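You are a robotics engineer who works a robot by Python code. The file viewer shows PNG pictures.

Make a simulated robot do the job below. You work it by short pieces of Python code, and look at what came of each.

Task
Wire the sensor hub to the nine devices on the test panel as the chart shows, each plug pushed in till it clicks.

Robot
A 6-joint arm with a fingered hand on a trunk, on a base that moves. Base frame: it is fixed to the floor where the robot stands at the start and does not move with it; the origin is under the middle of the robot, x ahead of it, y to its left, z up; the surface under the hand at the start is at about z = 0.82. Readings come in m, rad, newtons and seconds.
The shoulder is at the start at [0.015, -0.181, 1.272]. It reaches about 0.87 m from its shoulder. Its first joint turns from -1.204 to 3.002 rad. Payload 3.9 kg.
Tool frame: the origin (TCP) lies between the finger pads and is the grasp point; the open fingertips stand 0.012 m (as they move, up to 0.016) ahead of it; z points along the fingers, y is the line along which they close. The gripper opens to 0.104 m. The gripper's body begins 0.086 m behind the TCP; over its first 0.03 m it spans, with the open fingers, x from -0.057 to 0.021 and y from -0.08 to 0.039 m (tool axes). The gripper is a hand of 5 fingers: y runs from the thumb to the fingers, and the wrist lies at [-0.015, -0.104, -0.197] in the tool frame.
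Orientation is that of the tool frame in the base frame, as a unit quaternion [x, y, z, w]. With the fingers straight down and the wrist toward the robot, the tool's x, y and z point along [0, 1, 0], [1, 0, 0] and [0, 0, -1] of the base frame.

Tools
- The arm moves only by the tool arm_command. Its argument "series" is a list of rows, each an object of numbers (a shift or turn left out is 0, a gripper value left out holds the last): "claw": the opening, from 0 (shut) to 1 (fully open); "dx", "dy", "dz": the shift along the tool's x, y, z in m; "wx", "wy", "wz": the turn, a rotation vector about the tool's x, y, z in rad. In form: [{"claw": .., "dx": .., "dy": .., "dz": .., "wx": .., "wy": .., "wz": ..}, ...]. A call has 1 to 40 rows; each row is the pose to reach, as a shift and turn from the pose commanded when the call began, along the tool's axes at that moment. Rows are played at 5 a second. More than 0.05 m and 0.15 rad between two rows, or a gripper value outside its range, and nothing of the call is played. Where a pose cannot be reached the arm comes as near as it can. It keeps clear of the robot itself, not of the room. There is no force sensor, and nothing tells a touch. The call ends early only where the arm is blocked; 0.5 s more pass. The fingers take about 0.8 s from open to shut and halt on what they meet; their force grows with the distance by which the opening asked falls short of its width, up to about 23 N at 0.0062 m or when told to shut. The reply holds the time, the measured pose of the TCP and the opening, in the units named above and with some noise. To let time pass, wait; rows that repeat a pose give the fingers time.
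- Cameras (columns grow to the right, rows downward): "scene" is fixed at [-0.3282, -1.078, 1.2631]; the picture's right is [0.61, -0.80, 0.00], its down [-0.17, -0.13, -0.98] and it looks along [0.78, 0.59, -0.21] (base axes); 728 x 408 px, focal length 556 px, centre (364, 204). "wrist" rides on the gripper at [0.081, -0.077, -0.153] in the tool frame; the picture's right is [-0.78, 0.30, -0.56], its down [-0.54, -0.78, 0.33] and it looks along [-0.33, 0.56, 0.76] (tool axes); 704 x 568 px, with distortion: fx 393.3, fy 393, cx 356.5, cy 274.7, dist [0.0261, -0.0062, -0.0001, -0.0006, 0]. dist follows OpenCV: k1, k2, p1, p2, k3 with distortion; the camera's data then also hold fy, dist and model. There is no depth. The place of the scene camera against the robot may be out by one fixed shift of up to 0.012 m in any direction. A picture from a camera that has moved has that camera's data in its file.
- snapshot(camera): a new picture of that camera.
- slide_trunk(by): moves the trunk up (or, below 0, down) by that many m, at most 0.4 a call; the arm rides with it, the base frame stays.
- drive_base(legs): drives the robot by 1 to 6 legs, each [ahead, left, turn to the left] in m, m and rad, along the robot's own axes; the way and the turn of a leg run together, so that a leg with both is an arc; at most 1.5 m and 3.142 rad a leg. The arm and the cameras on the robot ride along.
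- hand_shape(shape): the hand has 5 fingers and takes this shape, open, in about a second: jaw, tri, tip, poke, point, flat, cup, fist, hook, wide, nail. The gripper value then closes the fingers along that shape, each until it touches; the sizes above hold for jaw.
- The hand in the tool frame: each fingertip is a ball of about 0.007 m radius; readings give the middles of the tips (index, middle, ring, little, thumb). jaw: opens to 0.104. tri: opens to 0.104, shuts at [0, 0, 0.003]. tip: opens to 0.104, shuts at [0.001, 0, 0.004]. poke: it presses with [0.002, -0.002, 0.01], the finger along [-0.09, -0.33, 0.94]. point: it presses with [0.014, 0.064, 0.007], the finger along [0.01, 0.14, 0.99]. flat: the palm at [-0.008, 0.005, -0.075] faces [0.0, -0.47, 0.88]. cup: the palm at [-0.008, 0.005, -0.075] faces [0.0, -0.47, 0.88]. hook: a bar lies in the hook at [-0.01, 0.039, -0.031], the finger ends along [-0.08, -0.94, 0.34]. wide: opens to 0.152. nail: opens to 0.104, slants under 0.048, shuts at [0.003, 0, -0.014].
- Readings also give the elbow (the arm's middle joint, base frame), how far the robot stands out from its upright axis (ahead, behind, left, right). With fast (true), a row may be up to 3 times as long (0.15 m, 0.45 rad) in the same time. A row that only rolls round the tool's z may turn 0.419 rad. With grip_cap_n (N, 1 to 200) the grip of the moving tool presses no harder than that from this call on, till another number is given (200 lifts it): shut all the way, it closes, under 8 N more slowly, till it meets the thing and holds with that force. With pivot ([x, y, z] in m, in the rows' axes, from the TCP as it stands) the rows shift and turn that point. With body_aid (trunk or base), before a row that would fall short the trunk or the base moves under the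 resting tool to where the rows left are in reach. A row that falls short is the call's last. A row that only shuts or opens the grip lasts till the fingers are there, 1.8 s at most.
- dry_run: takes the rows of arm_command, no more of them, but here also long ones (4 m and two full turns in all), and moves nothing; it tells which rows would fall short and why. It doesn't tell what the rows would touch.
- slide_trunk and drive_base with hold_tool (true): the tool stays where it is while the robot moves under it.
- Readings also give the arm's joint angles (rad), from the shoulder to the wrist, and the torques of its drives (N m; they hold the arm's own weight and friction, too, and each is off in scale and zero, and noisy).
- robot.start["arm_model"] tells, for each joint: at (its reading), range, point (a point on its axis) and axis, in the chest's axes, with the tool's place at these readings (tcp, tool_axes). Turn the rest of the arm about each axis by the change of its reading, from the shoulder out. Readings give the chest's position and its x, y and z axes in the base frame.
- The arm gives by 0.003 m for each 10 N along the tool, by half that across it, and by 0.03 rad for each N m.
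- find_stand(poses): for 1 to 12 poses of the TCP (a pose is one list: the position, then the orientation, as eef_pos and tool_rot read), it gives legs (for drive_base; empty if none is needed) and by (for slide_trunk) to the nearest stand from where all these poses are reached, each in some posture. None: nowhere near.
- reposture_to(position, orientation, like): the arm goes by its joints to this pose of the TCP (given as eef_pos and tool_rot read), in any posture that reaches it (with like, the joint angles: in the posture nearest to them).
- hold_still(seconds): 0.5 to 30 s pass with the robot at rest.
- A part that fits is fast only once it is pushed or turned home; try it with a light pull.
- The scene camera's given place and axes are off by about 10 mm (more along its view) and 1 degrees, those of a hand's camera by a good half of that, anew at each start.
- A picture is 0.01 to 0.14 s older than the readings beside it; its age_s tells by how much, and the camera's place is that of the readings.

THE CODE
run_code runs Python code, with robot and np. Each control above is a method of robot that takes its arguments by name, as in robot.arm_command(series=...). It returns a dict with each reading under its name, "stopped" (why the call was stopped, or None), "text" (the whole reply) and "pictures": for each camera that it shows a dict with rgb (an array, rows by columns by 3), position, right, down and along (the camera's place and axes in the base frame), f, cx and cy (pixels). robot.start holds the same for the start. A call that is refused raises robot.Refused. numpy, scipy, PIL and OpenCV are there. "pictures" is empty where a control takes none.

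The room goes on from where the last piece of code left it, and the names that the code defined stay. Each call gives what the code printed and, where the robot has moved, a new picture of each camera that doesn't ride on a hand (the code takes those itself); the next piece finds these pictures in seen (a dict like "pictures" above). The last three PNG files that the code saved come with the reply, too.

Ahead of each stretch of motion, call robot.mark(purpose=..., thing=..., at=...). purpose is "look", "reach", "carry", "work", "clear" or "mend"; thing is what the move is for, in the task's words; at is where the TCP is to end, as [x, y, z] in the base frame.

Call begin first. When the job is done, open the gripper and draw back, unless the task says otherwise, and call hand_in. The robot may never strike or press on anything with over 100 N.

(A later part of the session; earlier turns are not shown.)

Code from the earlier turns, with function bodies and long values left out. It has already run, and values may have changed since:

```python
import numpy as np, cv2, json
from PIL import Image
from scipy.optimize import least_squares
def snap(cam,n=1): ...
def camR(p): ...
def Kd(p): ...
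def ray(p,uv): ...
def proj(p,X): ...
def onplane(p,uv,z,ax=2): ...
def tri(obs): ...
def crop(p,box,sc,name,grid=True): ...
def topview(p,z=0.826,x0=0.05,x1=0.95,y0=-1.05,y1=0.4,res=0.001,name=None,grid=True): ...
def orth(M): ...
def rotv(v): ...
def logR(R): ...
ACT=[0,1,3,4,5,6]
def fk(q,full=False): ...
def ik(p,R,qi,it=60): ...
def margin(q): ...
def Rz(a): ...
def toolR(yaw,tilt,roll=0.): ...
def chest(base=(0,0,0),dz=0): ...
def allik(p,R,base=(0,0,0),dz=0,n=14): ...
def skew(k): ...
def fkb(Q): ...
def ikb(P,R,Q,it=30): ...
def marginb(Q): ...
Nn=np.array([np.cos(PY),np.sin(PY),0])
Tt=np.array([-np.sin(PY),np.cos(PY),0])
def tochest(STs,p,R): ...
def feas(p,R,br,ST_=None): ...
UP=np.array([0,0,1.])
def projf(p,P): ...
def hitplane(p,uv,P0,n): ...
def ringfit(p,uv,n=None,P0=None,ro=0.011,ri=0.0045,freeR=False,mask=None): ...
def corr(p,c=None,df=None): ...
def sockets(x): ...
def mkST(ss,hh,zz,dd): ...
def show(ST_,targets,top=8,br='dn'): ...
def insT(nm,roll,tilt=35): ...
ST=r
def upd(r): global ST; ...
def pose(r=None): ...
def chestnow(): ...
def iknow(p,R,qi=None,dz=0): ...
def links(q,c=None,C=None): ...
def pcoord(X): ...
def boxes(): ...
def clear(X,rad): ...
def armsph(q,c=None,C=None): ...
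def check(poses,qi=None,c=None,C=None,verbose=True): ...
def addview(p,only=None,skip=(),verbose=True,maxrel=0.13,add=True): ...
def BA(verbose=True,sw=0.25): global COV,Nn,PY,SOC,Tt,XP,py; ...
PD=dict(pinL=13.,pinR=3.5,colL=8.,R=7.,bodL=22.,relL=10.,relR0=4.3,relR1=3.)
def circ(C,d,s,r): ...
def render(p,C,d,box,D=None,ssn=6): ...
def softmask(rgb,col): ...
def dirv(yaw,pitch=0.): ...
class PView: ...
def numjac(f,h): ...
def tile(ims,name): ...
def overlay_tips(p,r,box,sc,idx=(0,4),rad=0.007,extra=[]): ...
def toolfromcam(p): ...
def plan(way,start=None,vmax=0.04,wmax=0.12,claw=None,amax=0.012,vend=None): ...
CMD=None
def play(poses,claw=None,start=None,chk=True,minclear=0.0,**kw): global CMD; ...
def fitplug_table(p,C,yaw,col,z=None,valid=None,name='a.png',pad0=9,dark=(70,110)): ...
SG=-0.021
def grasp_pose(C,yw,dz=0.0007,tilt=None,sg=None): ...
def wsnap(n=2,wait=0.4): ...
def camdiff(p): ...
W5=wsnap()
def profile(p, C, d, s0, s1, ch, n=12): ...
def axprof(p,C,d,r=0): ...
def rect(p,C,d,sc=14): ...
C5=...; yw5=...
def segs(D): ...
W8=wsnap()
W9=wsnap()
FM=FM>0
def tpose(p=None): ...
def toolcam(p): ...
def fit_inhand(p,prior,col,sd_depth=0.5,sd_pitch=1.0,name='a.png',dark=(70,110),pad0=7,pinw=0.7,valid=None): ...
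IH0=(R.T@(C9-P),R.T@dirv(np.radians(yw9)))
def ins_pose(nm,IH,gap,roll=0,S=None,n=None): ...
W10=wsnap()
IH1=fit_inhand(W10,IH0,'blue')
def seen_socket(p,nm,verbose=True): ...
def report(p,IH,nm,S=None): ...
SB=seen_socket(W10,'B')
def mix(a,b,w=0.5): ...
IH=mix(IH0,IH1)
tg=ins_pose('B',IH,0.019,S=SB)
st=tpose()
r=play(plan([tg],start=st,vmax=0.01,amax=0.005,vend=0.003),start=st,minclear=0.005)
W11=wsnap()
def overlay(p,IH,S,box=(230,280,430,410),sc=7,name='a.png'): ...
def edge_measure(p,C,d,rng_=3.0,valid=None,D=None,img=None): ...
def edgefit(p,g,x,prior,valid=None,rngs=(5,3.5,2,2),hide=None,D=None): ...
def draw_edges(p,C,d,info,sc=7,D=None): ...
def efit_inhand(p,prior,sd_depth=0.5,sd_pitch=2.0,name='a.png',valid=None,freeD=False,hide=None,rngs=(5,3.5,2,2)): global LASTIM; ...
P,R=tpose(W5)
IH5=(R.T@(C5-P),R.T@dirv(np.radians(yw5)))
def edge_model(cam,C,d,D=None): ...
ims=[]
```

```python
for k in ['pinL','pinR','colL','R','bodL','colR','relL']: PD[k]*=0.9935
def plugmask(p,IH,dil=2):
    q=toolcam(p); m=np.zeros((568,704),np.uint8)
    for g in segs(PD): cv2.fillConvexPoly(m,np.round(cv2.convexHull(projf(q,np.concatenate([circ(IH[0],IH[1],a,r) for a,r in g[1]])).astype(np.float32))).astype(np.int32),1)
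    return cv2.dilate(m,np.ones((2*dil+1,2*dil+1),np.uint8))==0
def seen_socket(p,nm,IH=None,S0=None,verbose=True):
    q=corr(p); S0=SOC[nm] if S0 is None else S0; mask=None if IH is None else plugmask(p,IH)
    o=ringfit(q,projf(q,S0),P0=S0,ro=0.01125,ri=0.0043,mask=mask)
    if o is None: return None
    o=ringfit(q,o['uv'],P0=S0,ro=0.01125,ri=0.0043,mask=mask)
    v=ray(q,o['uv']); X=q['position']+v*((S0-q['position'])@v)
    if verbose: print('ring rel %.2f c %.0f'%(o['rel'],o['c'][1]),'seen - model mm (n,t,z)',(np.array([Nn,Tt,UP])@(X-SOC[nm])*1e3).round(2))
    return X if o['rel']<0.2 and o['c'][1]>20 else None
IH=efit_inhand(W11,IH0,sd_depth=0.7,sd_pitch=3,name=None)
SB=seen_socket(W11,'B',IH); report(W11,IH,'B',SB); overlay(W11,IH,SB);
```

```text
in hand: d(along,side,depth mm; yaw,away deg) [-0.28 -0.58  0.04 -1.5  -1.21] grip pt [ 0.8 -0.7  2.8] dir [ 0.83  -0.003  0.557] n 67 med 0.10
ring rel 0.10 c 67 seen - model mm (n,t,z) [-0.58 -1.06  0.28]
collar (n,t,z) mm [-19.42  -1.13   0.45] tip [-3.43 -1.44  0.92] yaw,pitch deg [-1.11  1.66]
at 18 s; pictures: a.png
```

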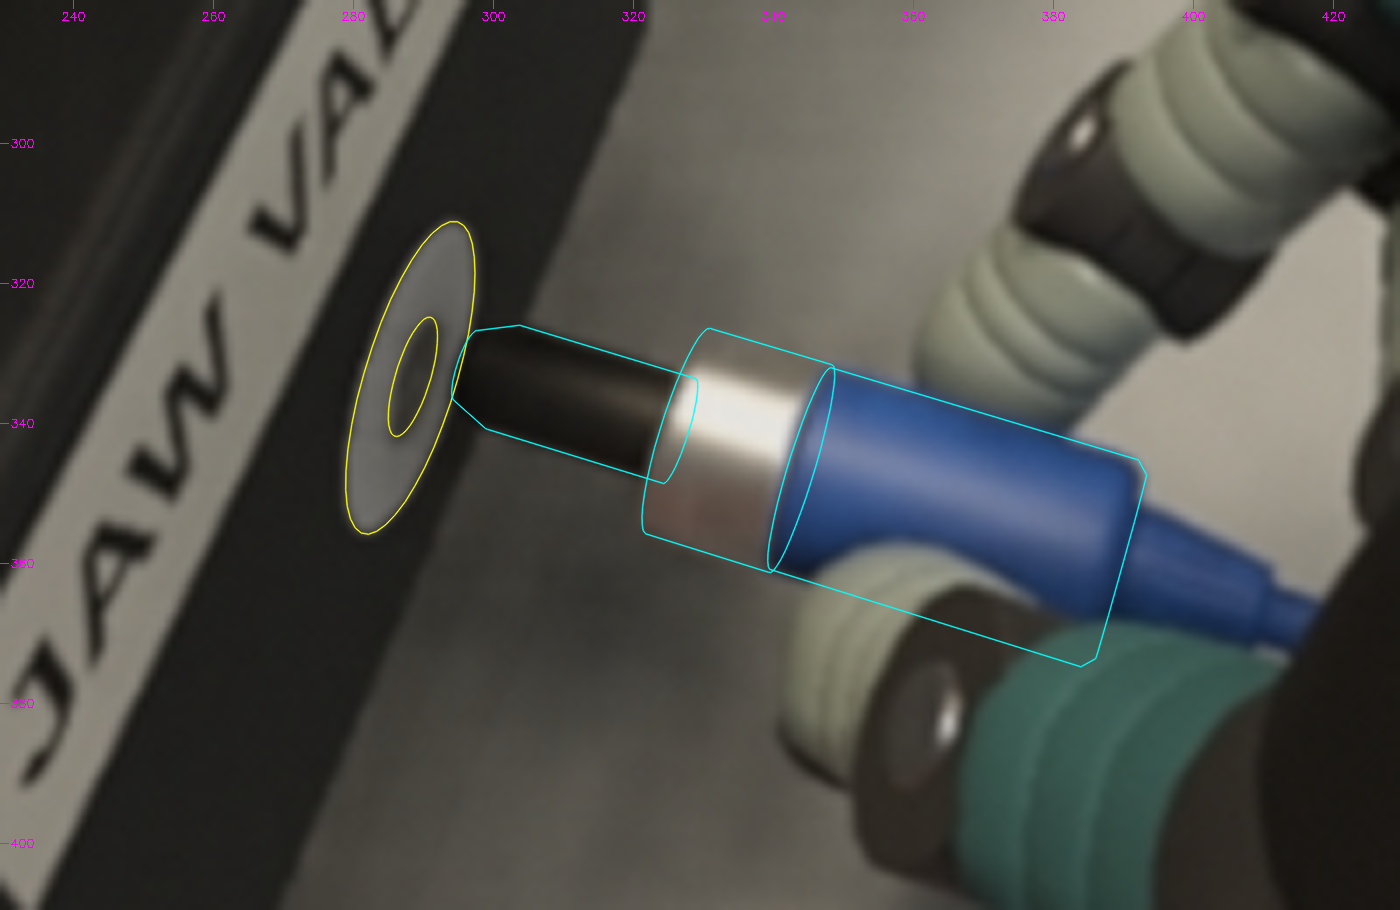

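```python
robot.mark(purpose='work',thing='blue plug into JAW VALVE B',at=ins_pose('B',IH,0,S=SB)[0].tolist())
st=tpose()
ps=[ins_pose('B',IH,g,S=SB) for g in (0.019,0.017,0.014,0.011,0.009)]
r=play(ps,start=st,minclear=0.005); print(r['joint torques'],r['fingertips'][0],r['fingertips'][4])
W12=wsnap(); print((tpose()[0]-ps[-1][0])*1e3,logR(tpose()[1]@ps[-1][1].T)*1e3)
hidepin=lambda P,T,I:(I//2!=4)&(I//2!=0)
IH2=efit_inhand(W12,IH,sd_depth=0.7,sd_pitch=3,name=None,hide=hidepin)
SB2=seen_socket(W12,'B',IH2); report(W12,IH2,'B',SB); overlay(W12,IH2,SB);
```

```text
t 19.4 pos [ 0.6103 -0.5859  0.8745] err mm [-2.4 -0.3  1.8] mrad [ 6.  4. -4.] gap 0.0096
[16.94, 6.04, -0.27, 6.93, -1.08, 1.34, -0.06] [0.0004, 0.0116, 0.0049] [0.0008, -0.0127, 0.0028]
[-0.8047  0.161  -1.6037] [ 6.7072  2.45   -3.1374]
in hand: d(along,side,depth mm; yaw,away deg) [-1.23  0.29  0.43  1.53 -1.02] grip pt [-0.5 -0.8  2.6] dir [ 0.833 -0.034  0.553] n 46 med 0.21
ring rel 0.07 c 61 seen - model mm (n,t,z) [ 0.11  0.24 -0.07]
collar (n,t,z) mm [-11.06   0.71  -2.07] tip [ 4.93  1.16 -2.04] yaw,pitch deg [1.63 0.12]
at 19 s; pictures: scene, a.png
```

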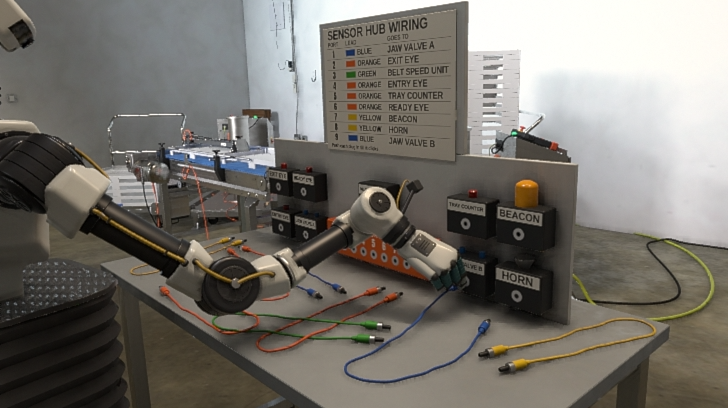

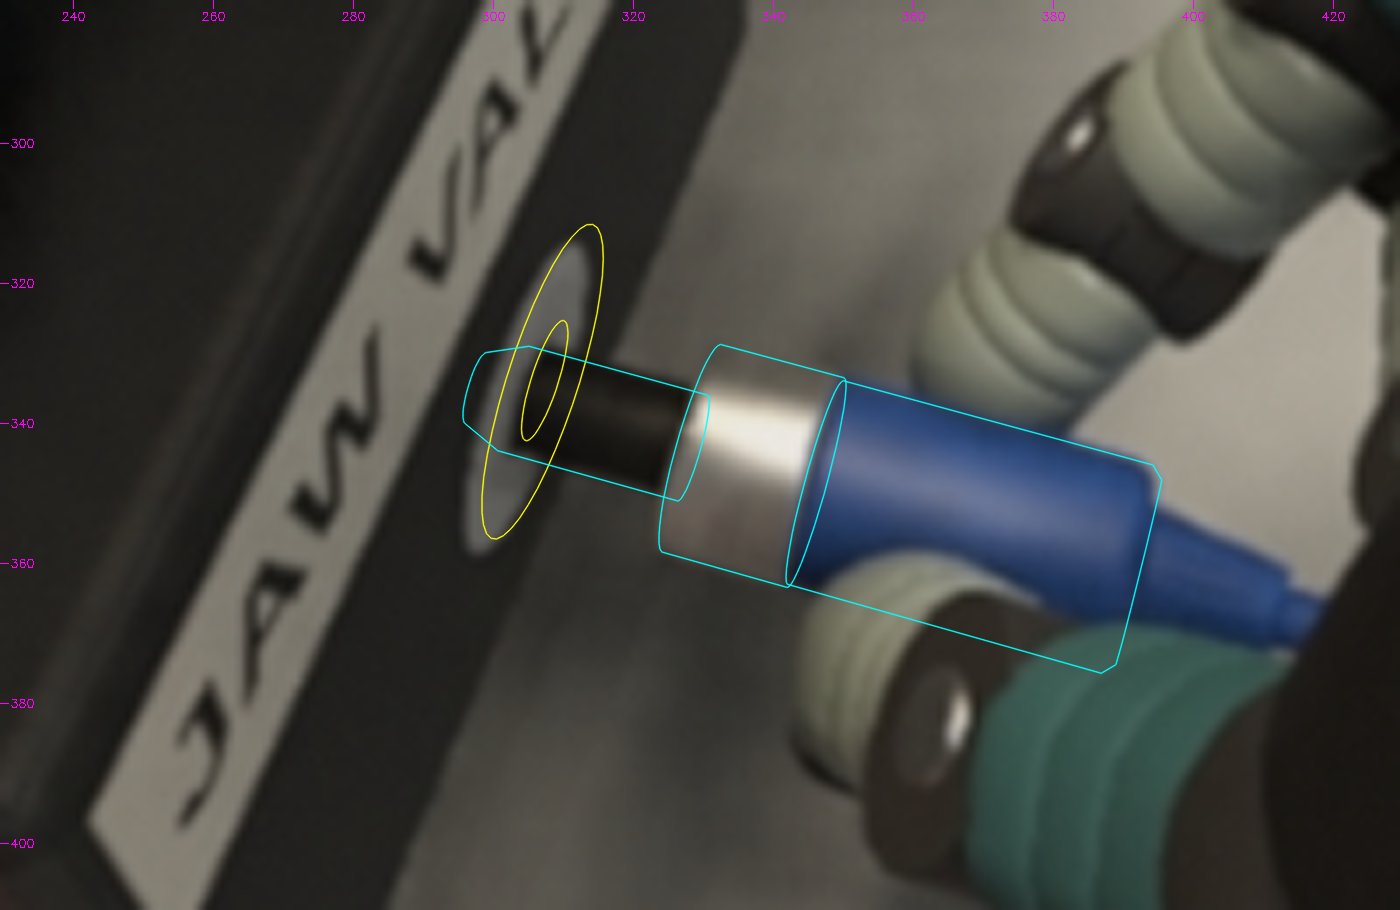

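```python
c0=CMD
ps=[(c0[0]+UP*0.0015*min(1,(k+1)/2)+Nn*0.003*(k+1),c0[1]) for k in range(3)]
r=play(ps,start=c0,minclear=0.0); print(r['joint torques'],r['fingertips'][0],r['fingertips'][4])
W13=wsnap(); print((tpose()[0]-ps[-1][0])*1e3,logR(tpose()[1]@ps[-1][1].T)*1e3)
IH3=efit_inhand(W13,IH2,sd_depth=0.7,sd_pitch=3,name=None,hide=hidepin)
SB3=seen_socket(W13,'B',IH3); report(W13,IH3,'B',SB3); overlay(W13,IH3,SB3);
```

```text
t 20.3 pos [ 0.6175 -0.5862  0.8746] err mm [-4.1  1.1  0.4] mrad [ 8.  4. -4.] gap 0.0089
[17.47, 5.83, -0.54, 6.57, -0.75, 2.14, 0.08] [0.0001, 0.0105, 0.0046] [0.0005, -0.0122, 0.0029]
[-2.2657  1.4814 -0.1068] [ 6.6515  5.1473 -3.7094]
in hand: d(along,side,depth mm; yaw,away deg) [-1.55  0.04  0.29  0.33 -1.01] grip pt [-2.  -0.6  1.9] dir [ 0.84  -0.046  0.541] n 49 med 0.18
ring rel 0.10 c 56 seen - model mm (n,t,z) [1.14 0.31 0.1 ]
collar (n,t,z) mm [-7.02  0.49  1.06] tip [8.97 1.13 1.27] yaw,pitch deg [2.3  0.76]
at 20 s; pictures: scene, a.png
```

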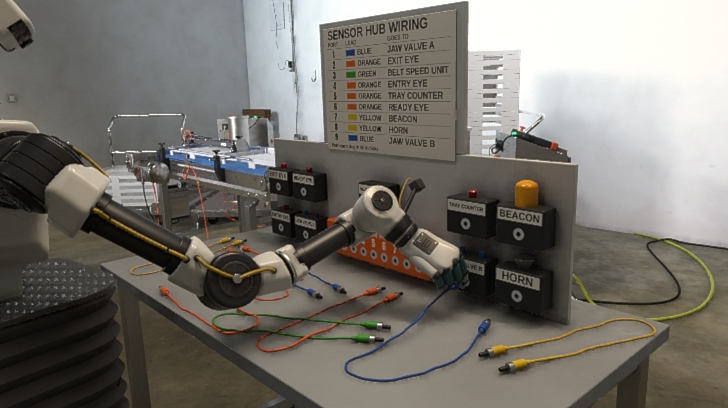

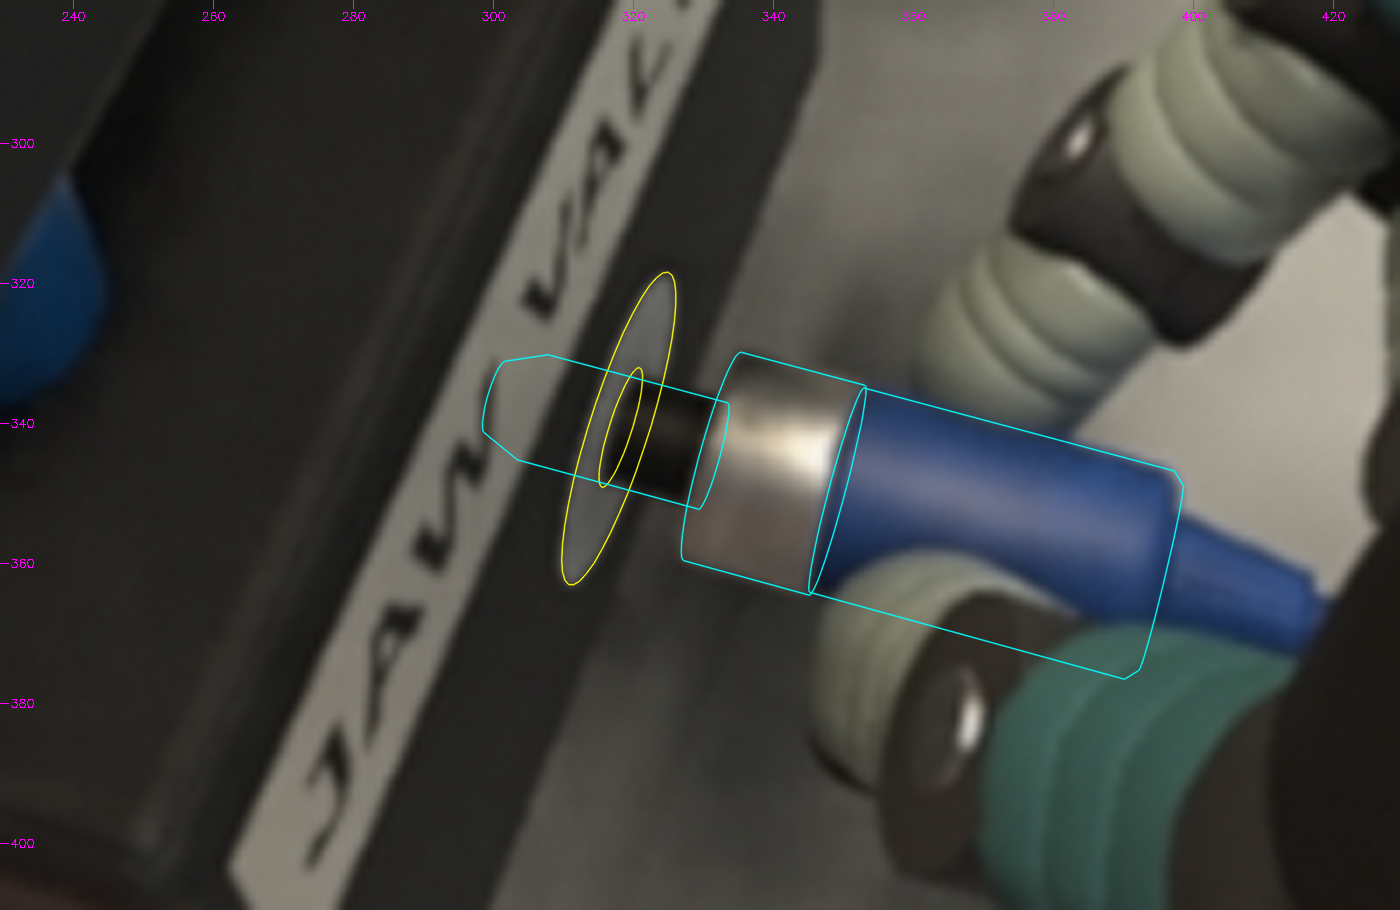

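```python
c0=CMD
ps=[(c0[0]-Tt*0.0007+Nn*g,c0[1]) for g in (0.001,0.004,0.007,0.009)]
r=play(ps,start=c0,minclear=0.0,claw=0.0,grip_cap_n=20); print(r['joint torques'],r['fingertips'][0],r['fingertips'][4])
W14=wsnap(); print((tpose()[0]-ps[-1][0])*1e3,logR(tpose()[1]@ps[-1][1].T)*1e3)
IH4=efit_inhand(W14,IH3,sd_depth=0.7,sd_pitch=3,name=None,hide=hidepin)
SB4=seen_socket(W14,'B',IH4); report(W14,IH4,'B',SB3); overlay(W14,IH4,SB3,box=(260,290,430,400),sc=8);
```

```text
t 21.5 pos [ 0.6292 -0.5901  0.8823] err mm [-1.1 -0.5  8.1] mrad [ 5. -4. -4.] gap 0.0059
[12.22, 3.05, -0.1, 2.56, 0.23, 0.7, -0.17] [0.0022, 0.0042, 0.0021] [-0.0012, -0.007, 0.0011]
[-1.491   0.2042  6.9342] [ 2.6338 -3.0476 -3.8675]
in hand: d(along,side,depth mm; yaw,away deg) [  4.57   0.57   0.06  -3.39 -20.63] grip pt [ 1.7 -1.3  4.6] dir [ 0.965 -0.129  0.227] n 34 med 0.33
ring rel 0.05 c 44 seen - model mm (n,t,z) [-0.32 -0.26  0.06]
collar (n,t,z) mm [ 6.05  1.06 15.04] tip [20.9   3.   20.68] yaw,pitch deg [ 6.97 20.21]
at 21 s; pictures: scene, a.png
```

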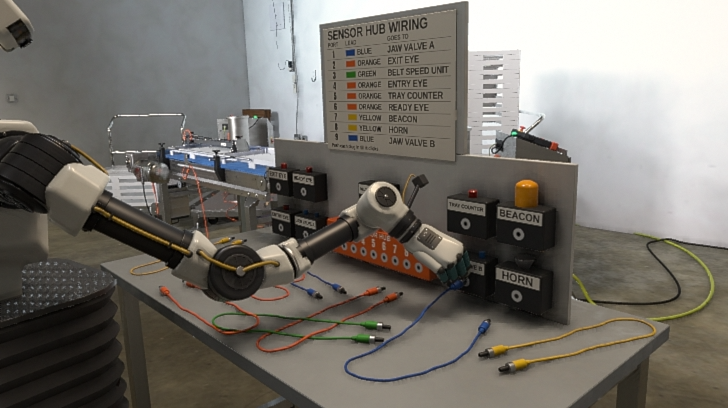

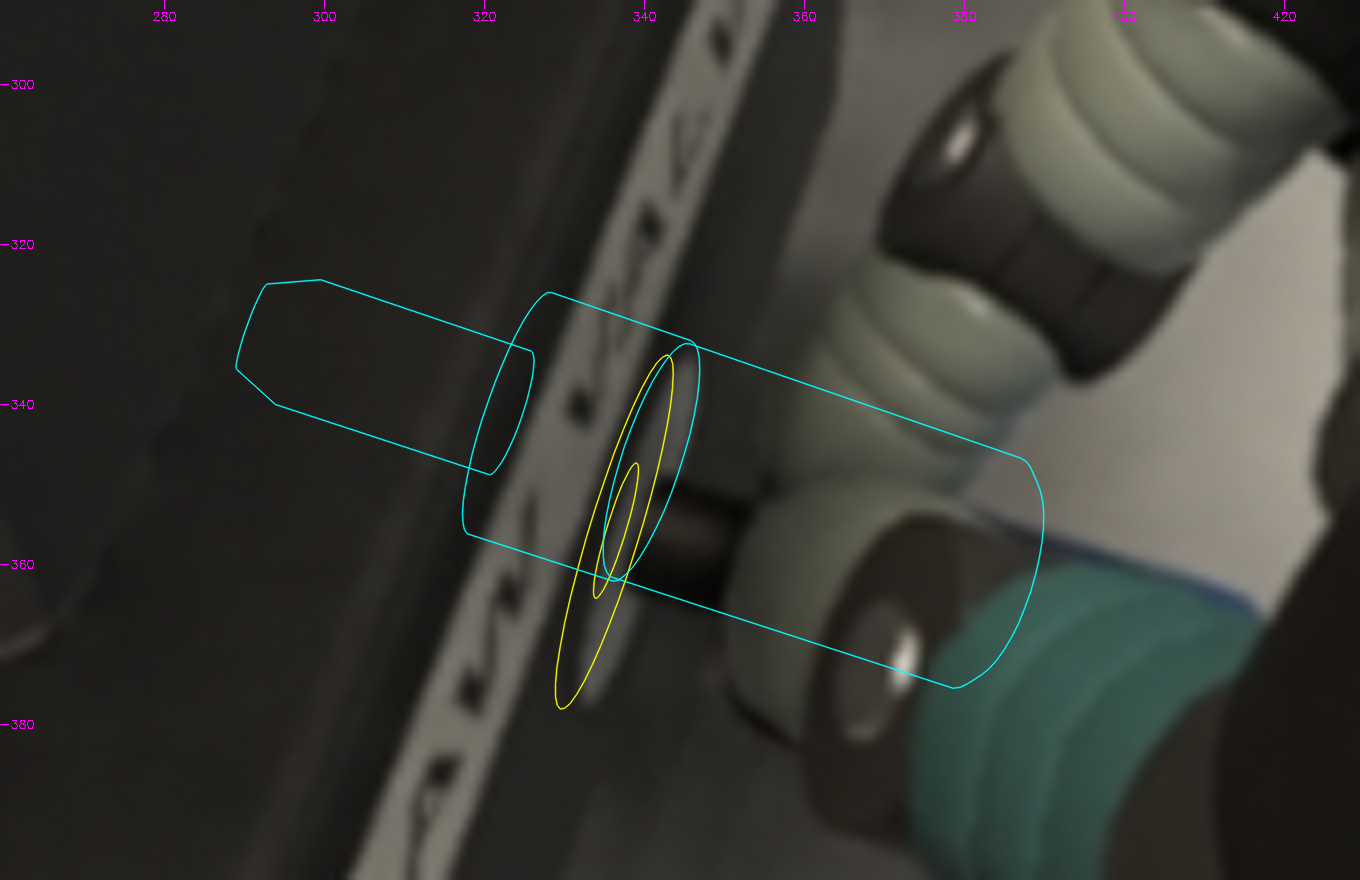

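```python
robot.mark(purpose='mend',thing='blue plug into JAW VALVE B',at=(CMD[0]-Nn*0.012).tolist())
c0=CMD
ps=[(c0[0]+UP*0.004-Nn*0.002,c0[1]),(c0[0]+UP*0.004-Nn*0.004,c0[1]),(c0[0]+UP*0.002-Nn*0.009,c0[1]),(c0[0]-Nn*0.014,c0[1]),(c0[0]-Nn*0.016,c0[1])]
r=play(ps,start=c0,minclear=0.0,claw=0.26); print(r['joint torques'],r['fingertips'][0],r['fingertips'][4])
W15=wsnap(wait=0.8); print((tpose()[0]-ps[-1][0])*1e3,logR(tpose()[1]@ps[-1][1].T)*1e3)
S=seen_socket(W15,'B',IH3); P,R=tpose()
pr=(R.T@(S-Nn*0.007-P),R.T@Nn)
ALL=np.ones_like(FM)
IH5=efit_inhand(W15,pr,sd_depth=0.7,sd_pitch=3,name=None,hide=hidepin,valid=ALL)
report(W15,IH5,'B',S); overlay(W15,IH5,S,box=(260,290,430,400),sc=8);
crop(snap('scene',4),(420,250,500,310),12,'b.png');
```

```text
t 22.9 pos [ 0.6148 -0.5855  0.8741] err mm [ 0.2  1.2 -0.1] mrad [ 7. -0. -2.] gap 0.0289
[15.05, 7.71, -0.19, 6.44, -1.12, 0.46, -0.13] [-0.0006, 0.0201, 0.0042] [0.0005, -0.0215, 0.0026]
[ 1.0608  0.3278 -2.0699] [ 5.0359  1.3396 -1.6812]
ring rel 0.08 c 59 seen - model mm (n,t,z) [-0.37 -0.43  0.1 ]
in hand: d(along,side,depth mm; yaw,away deg) [ 0.28  0.4   0.29 -0.36  0.13] grip pt [ 0.4 -1.7  2.6] dir [0.832 0.002 0.555] n 85 med 0.16
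collar (n,t,z) mm [-6.72  0.11 -0.41] tip [ 9.28  0.01 -0.41] yaw,pitch deg [-0.38  0.02]
at 23 s; pictures: scene, a.png, b.png
```

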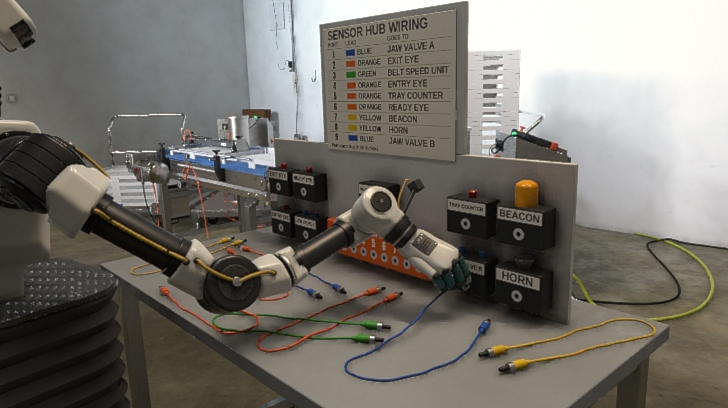

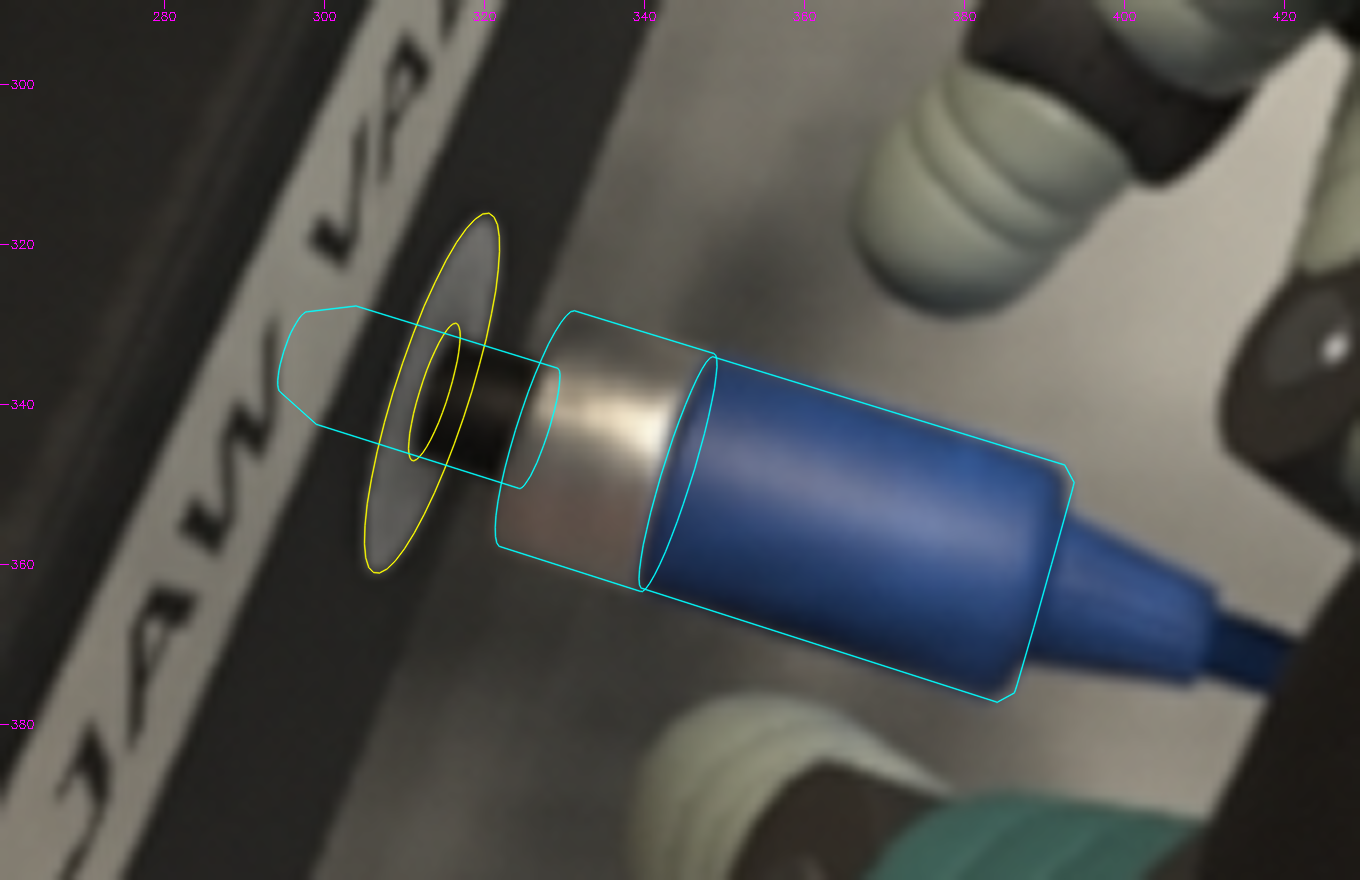

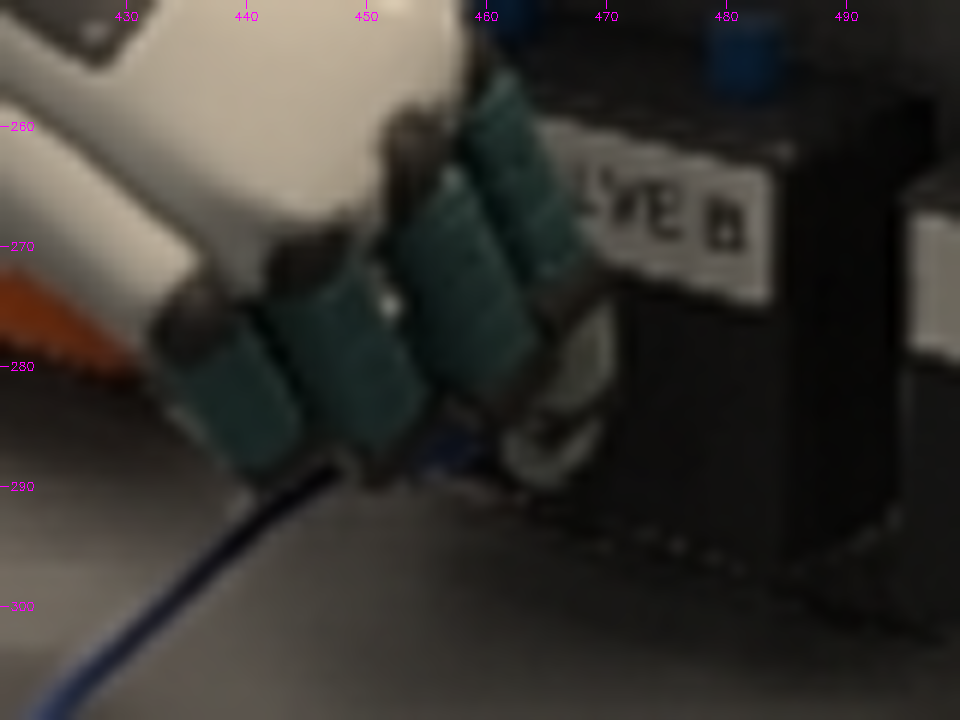

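```python
Sx=snap('scene',8); q=corr(Sx); box=(440,265,480,298); sc=24
im=crop(Sx,box,sc,None); im=(255*(im/255.)**0.55).astype(np.uint8); im0=im.copy(); P,R=tpose(); px=lambda X:np.round((projf(q,X)-box[:2]+.5)*sc).astype(np.int32)
for g in segs(PD): cv2.polylines(im,[cv2.convexHull(px(np.concatenate([circ(SOC['B']-Nn*0.0067,Nn,a,r) for a,r in g[1]])))],True,(0,255,255),1,cv2.LINE_AA)
X=P+R@np.array(ST['fingertips'][0]); cv2.circle(im,tuple(px(X).tolist()),int(0.007*q['f']/((X-q['position'])@q['along'])*sc),(255,255,0),1)
print('index tip centre above the plug axis mm',(X-SOC['B'])[2]*1e3)
tile([im0,im],'a.png')
```

```text
index tip centre above the plug axis mm -2.3009464957476355
at 23 s; pictures: a.png
```

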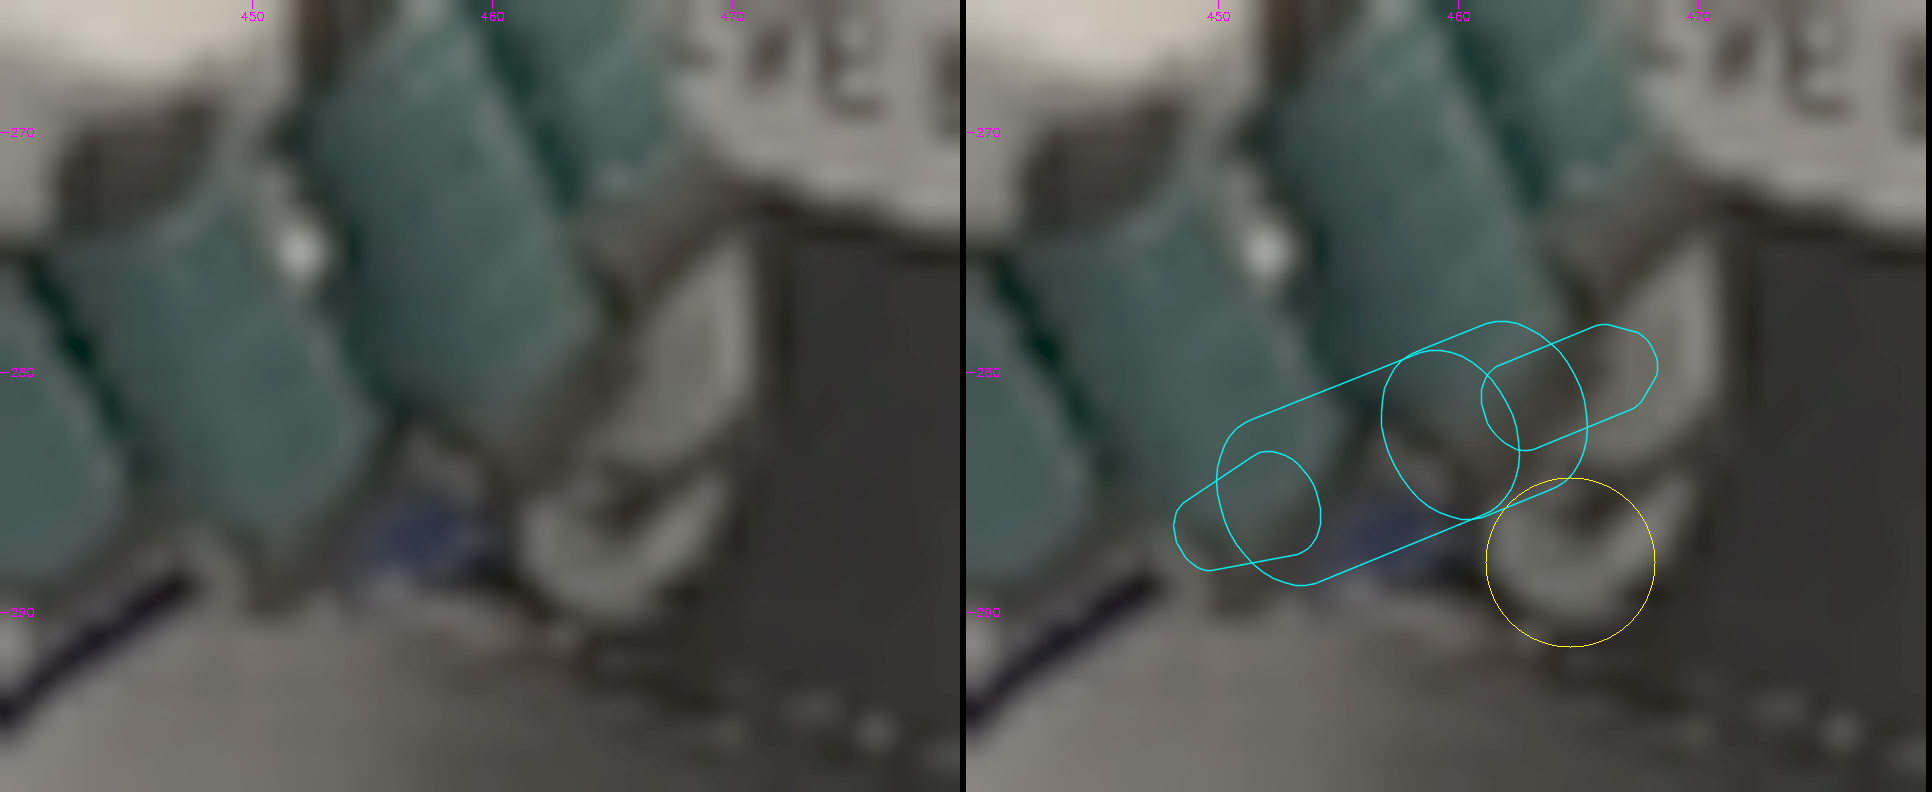

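```python
def force(r,tau0):
    c,C=np.array(r['chest position']),orth(np.array(r['chest axes']).T); pc,Rc,pts,axs=fk(np.array(r['joint angles']),True)
    J=np.cross(axs,pc-pts)@C.T; w=np.array([0.3,0.3,0.5,1,1,1]); dt=(np.array(r['joint torques'])-np.array(tau0))[ACT]
    F=np.linalg.lstsq(J*w[:,None],dt*w,rcond=None)[0]; return (np.array([Nn,Tt,UP])@F).round(1)
print('earlier pushes',[force(W['st'],W11['st']['joint torques']) for W in (W12,W13,W14,W15)])
c0=CMD; a=(c0[0]-UP*0.003+Tt*0.001,c0[1])
r=play([a,a],start=c0,minclear=0.0,claw=[0.26,0.2]); 
r=upd(robot.arm_command(series=[{'claw':0.0}],grip_cap_n=16)); print(r['finger_gap'],r['fingertips'][0],r['fingertips'][4],r['joint torques'])
W16=wsnap(); tau0=r['joint torques']; print((tpose()[0]-a[0])*1e3)
IH6=efit_inhand(W16,IH5,sd_depth=3,sd_pitch=3,name=None,hide=hidepin); S=seen_socket(W16,'B',IH6); report(W16,IH6,'B',S)
i1=overlay(W16,IH6,S,box=(280,300,430,400),sc=6,name=None)
robot.mark(purpose='work',thing='blue plug into JAW VALVE B',at=(a[0]+Nn*0.007).tolist())
r=play([(a[0]+Nn*g,a[1]) for g in (0.002,0.004,0.006)],start=a,minclear=0.0); print(r['fingertips'][0],r['fingertips'][4],force(r,tau0))
W17=wsnap(); print((tpose()[0]-CMD[0])*1e3)
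IH7=efit_inhand(W17,IH6,sd_depth=3,sd_pitch=3,name=None,hide=hidepin); S=seen_socket(W17,'B',IH7); report(W17,IH7,'B',S)
tile([i1,overlay(W17,IH7,S,box=(280,300,430,400),sc=6,name=None)],'a.png')
```

```text
earlier pushes [array([3.4, 1.9, 1.1]), array([ 9.6, -0.2, -0.9]), array([ 7.4, -0.2, -9.4]), array([-0.9,  1.1,  0.7])]
t 24.0 pos [ 0.6148 -0.5845  0.8698] err mm [ 0.   1.2 -1.4] mrad [ 7. -0. -2.] gap 0.021
0.0157 [0.0003, 0.0123, 0.0031] [0.0009, -0.0117, 0.0018] [15.0, 7.21, -0.13, 6.1, -1.17, 0.43, -0.11]
[ 0.6867  1.8596 -1.314 ]
in hand: d(along,side,depth mm; yaw,away deg) [-1.26 -0.24 -5.79  6.65  2.52] grip pt [ 2.3 -3.8 -2.6] dir [ 0.778 -0.086  0.623] n 37 med 0.23
ring rel 0.18 c 74 seen - model mm (n,t,z) [-1.25 -0.31 -0.14]
collar (n,t,z) mm [-7.88  6.34  1.21] tip [ 8.01  7.64 -0.16] yaw,pitch deg [ 4.66 -4.9 ]
t 25.6 pos [ 0.6173 -0.5847  0.8707] err mm [-3.4  2.1 -0.5] mrad [ 8.  4. -5.] gap 0.0157
[0.0003, 0.0123, 0.0031] [-0.0014, -0.0119, 0.0012] [10.  -0.4 -0.1]
[-3.4069  1.0033 -1.4041]
in hand: d(along,side,depth mm; yaw,away deg) [-2.15  0.24  0.33  2.54  1.27] grip pt [ 0.4 -3.7 -3.7] dir [ 0.751 -0.117  0.65 ] n 31 med 0.24
ring rel 0.18 c 73 seen - model mm (n,t,z) [-1.35 -0.69  0.03]
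collar (n,t,z) mm [-7.93  5.63 -0.17] tip [ 7.84  7.35 -2.24] yaw,pitch deg [ 6.18 -7.4 ]
at 26 s; pictures: scene, a.png
```

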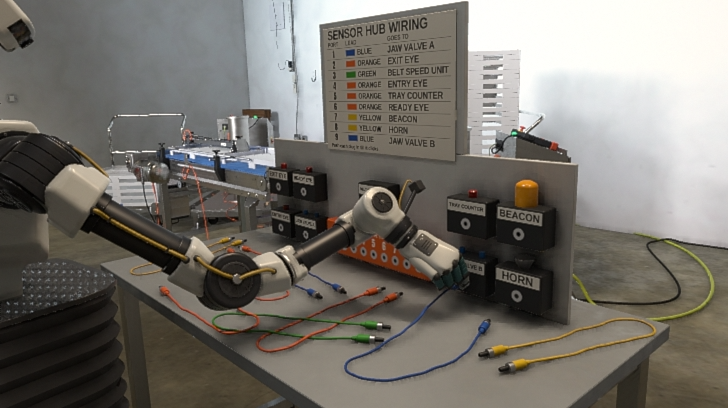

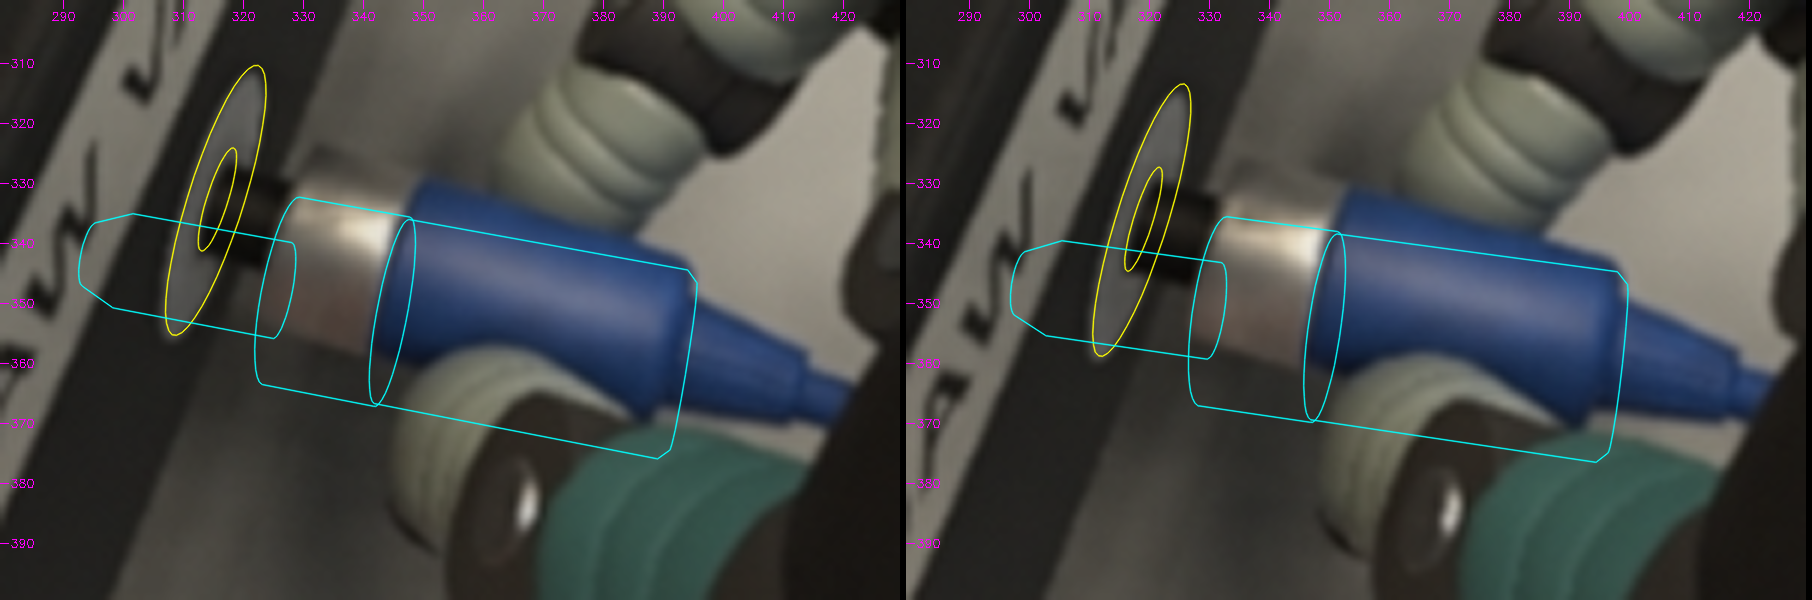

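```python
def gapfit(p,nm,gaps=np.arange(-1,17,2.0),S=None,valid=None,box=(280,300,430,400),verbose=True):
    q=corr(p); P,R=toolfromcam(p); valid=FM if valid is None else valid
    if S is None:
        S=SOC[nm]
        for it in range(2):
            X=seen_socket(p,nm,(R.T@(S-Nn*0.001-P),R.T@Nn),S0=S,verbose=False) if False else None
    vv=S-q['position']; vv-=Nn*(vv@Nn); vv/=np.linalg.norm(vv); a=np.cross(Nn,vv)
    def g(x):
        d=Nn+a*np.radians(x[2]); d/=np.linalg.norm(d); return S-Nn*x[0]*1e-3+a*x[1]*1e-3,d
    best=None
    for g0 in gaps:
        for l0 in (-1.5,0,1.5):
            e,n,w,I=edge_measure(q,*g([g0,l0,0]),2.5,valid); Pm,T,_=edge_model(q['position'],*g([g0,l0,0])); r=((projf(q,Pm)-e)*n).sum(1)
            sc=(w*np.exp(-0.5*(r/1.5)**2)*hidepin(Pm,T,I)).sum()
            if best is None or sc>best[0]: best=(sc,g0,l0)
    x,info=edgefit(q,g,np.array([best[1],best[2],0.]),lambda x:[x[2]/1.5],valid,rngs=(3,2,2),hide=hidepin)
    C,d=g(x); IH=(R.T@(C-P),R.T@d)
    Sx=seen_socket(p,nm,IH,S0=S+a*x[1]*1e-3,verbose=False)
    gap=None if Sx is None else (Sx-C)@Nn*1e3
    if verbose: print('gap: model %.1f'%x[0],'by ring',None if gap is None else round(gap,1),'side %.1f yaw %.1f'%(x[1],x[2]),'grip pt',((IH[0]+IH[1]*SG)*1e3).round(1))
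    global LASTIM; LASTIM=overlay(p,IH,S if Sx is None else Sx,box=box,sc=6,name=None); LASTIM=(255*(LASTIM/255.)**0.7).astype(np.uint8)
    return (x[0] if gap is None else gap),IH
gapfit(W16,'B'); gapfit(W17,'B'); i1=LASTIM
c0=CMD
r=play([(c0[0]+Nn*g,c0[1]) for g in (0.002,0.004)],start=c0,minclear=0.0); print(r['fingertips'][0],r['fingertips'][4],force(r,tau0))
W18=wsnap(); print((tpose()[0]-CMD[0])*1e3); gapfit(W18,'B')
tile([i1,LASTIM],'a.png')
```

```text
gap: model -0.6 by ring -1.8 side 0.7 yaw -0.9 grip pt [ 8.5 -0.5  5.4]
gap: model -0.9 by ring -2.1 side 0.2 yaw 1.4 grip pt [ 7.3 -0.9  3.8]
t 26.3 pos [ 0.6186 -0.5881  0.8723] err mm [-6.  -0.6  1.1] mrad [ 8.  8. -5.] gap 0.0155
[0.0003, 0.0123, 0.0031] [-0.0022, -0.012, 0.0008] [12.7 -2.  -0.9]
[-3.0765  0.6305  0.054 ]
gap: model 5.7 by ring 6.6 side -0.7 yaw 1.9 grip pt [-2.4 -0.1 -1.4]
at 26 s; pictures: scene, a.png
```

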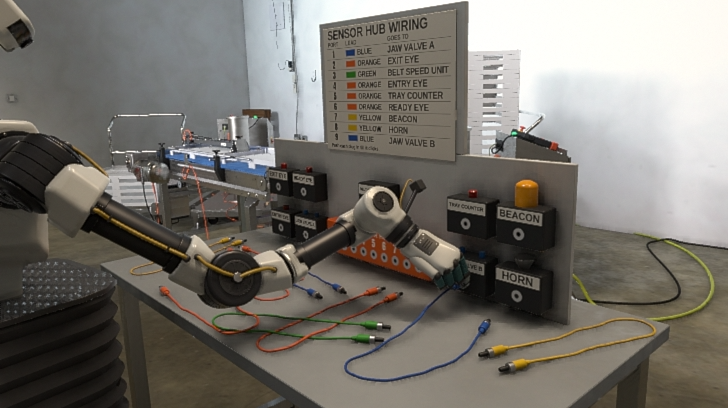

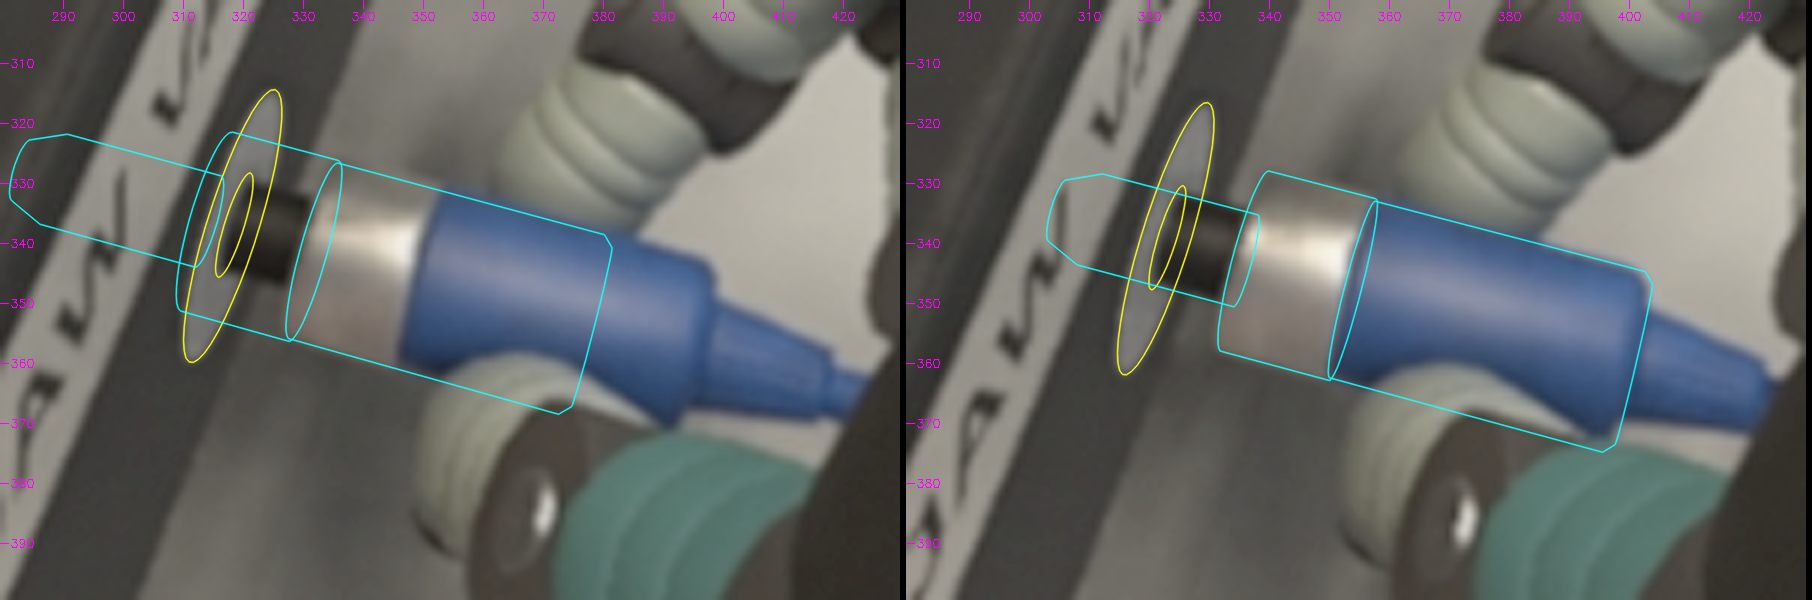

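```python
c0=CMD
r=play([(c0[0]-Nn*g,c0[1]) for g in (0.004,0.008,0.011)],start=c0,minclear=0.0); print(r['fingertips'][0],r['fingertips'][4],force(r,tau0))
W19=wsnap(); print((tpose()[0]-CMD[0])*1e3); gapfit(W19,'B',gaps=np.arange(3,13,2.)); i1=LASTIM
tile([i1],'a.png')
```

```text
t 27.2 pos [ 0.6151 -0.5855  0.871 ] err mm [ 1.3  0.  -0.2] mrad [ 5. -2.  4.] gap 0.0152
[0.0003, 0.0123, 0.0031] [0.0012, -0.0111, 0.0019] [-4.1 -0.5  0.5]
[ 3.1561  1.2855 -1.0174]
gap: model 7.5 by ring 6.8 side 0.4 yaw -0.9 grip pt [ 0.4 -0.3  0.2]
at 27 s; pictures: scene, a.png
```

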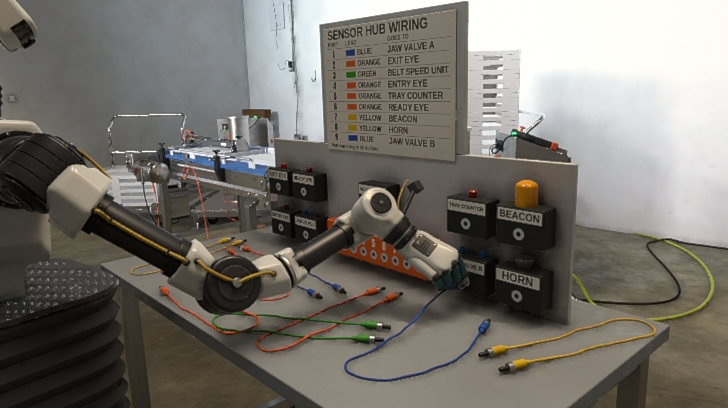

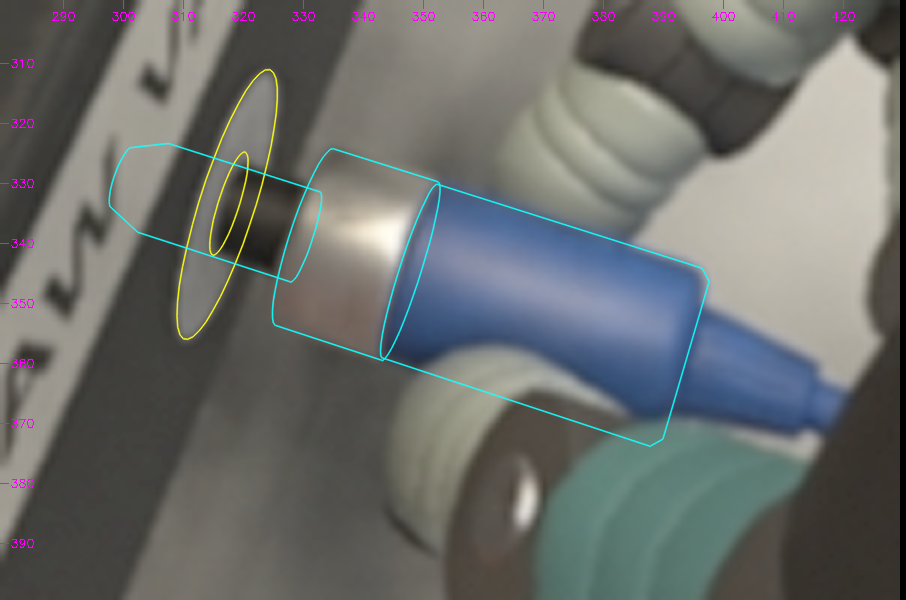

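```python
c0=CMD
r=play([(c0[0]-Nn*g,c0[1]) for g in (0.002,0.004)],start=c0,minclear=0.0); print(r['fingertips'][0],r['fingertips'][4],force(r,tau0))
W20=wsnap(); print((tpose()[0]-CMD[0])*1e3); gapfit(W20,'B',gaps=np.arange(5,15,2.)); i1=LASTIM
tile([i1],'a.png')
```

```text
t 28.1 pos [ 0.6094 -0.5836  0.8717] err mm [-0.4  1.2  0.5] mrad [ 4.  4. -0.] gap 0.0151
[0.0015, 0.0106, 0.0024] [-0.0004, -0.0125, 0.0021] [-0.8 -0.6  1.2]
[ 1.1083 -0.4869 -1.4035]
gap: model 13.7 by ring 13.6 side -1.0 yaw -0.5 grip pt [ 0.5 -0.9 -0.9]
at 28 s; pictures: scene, a.png
```

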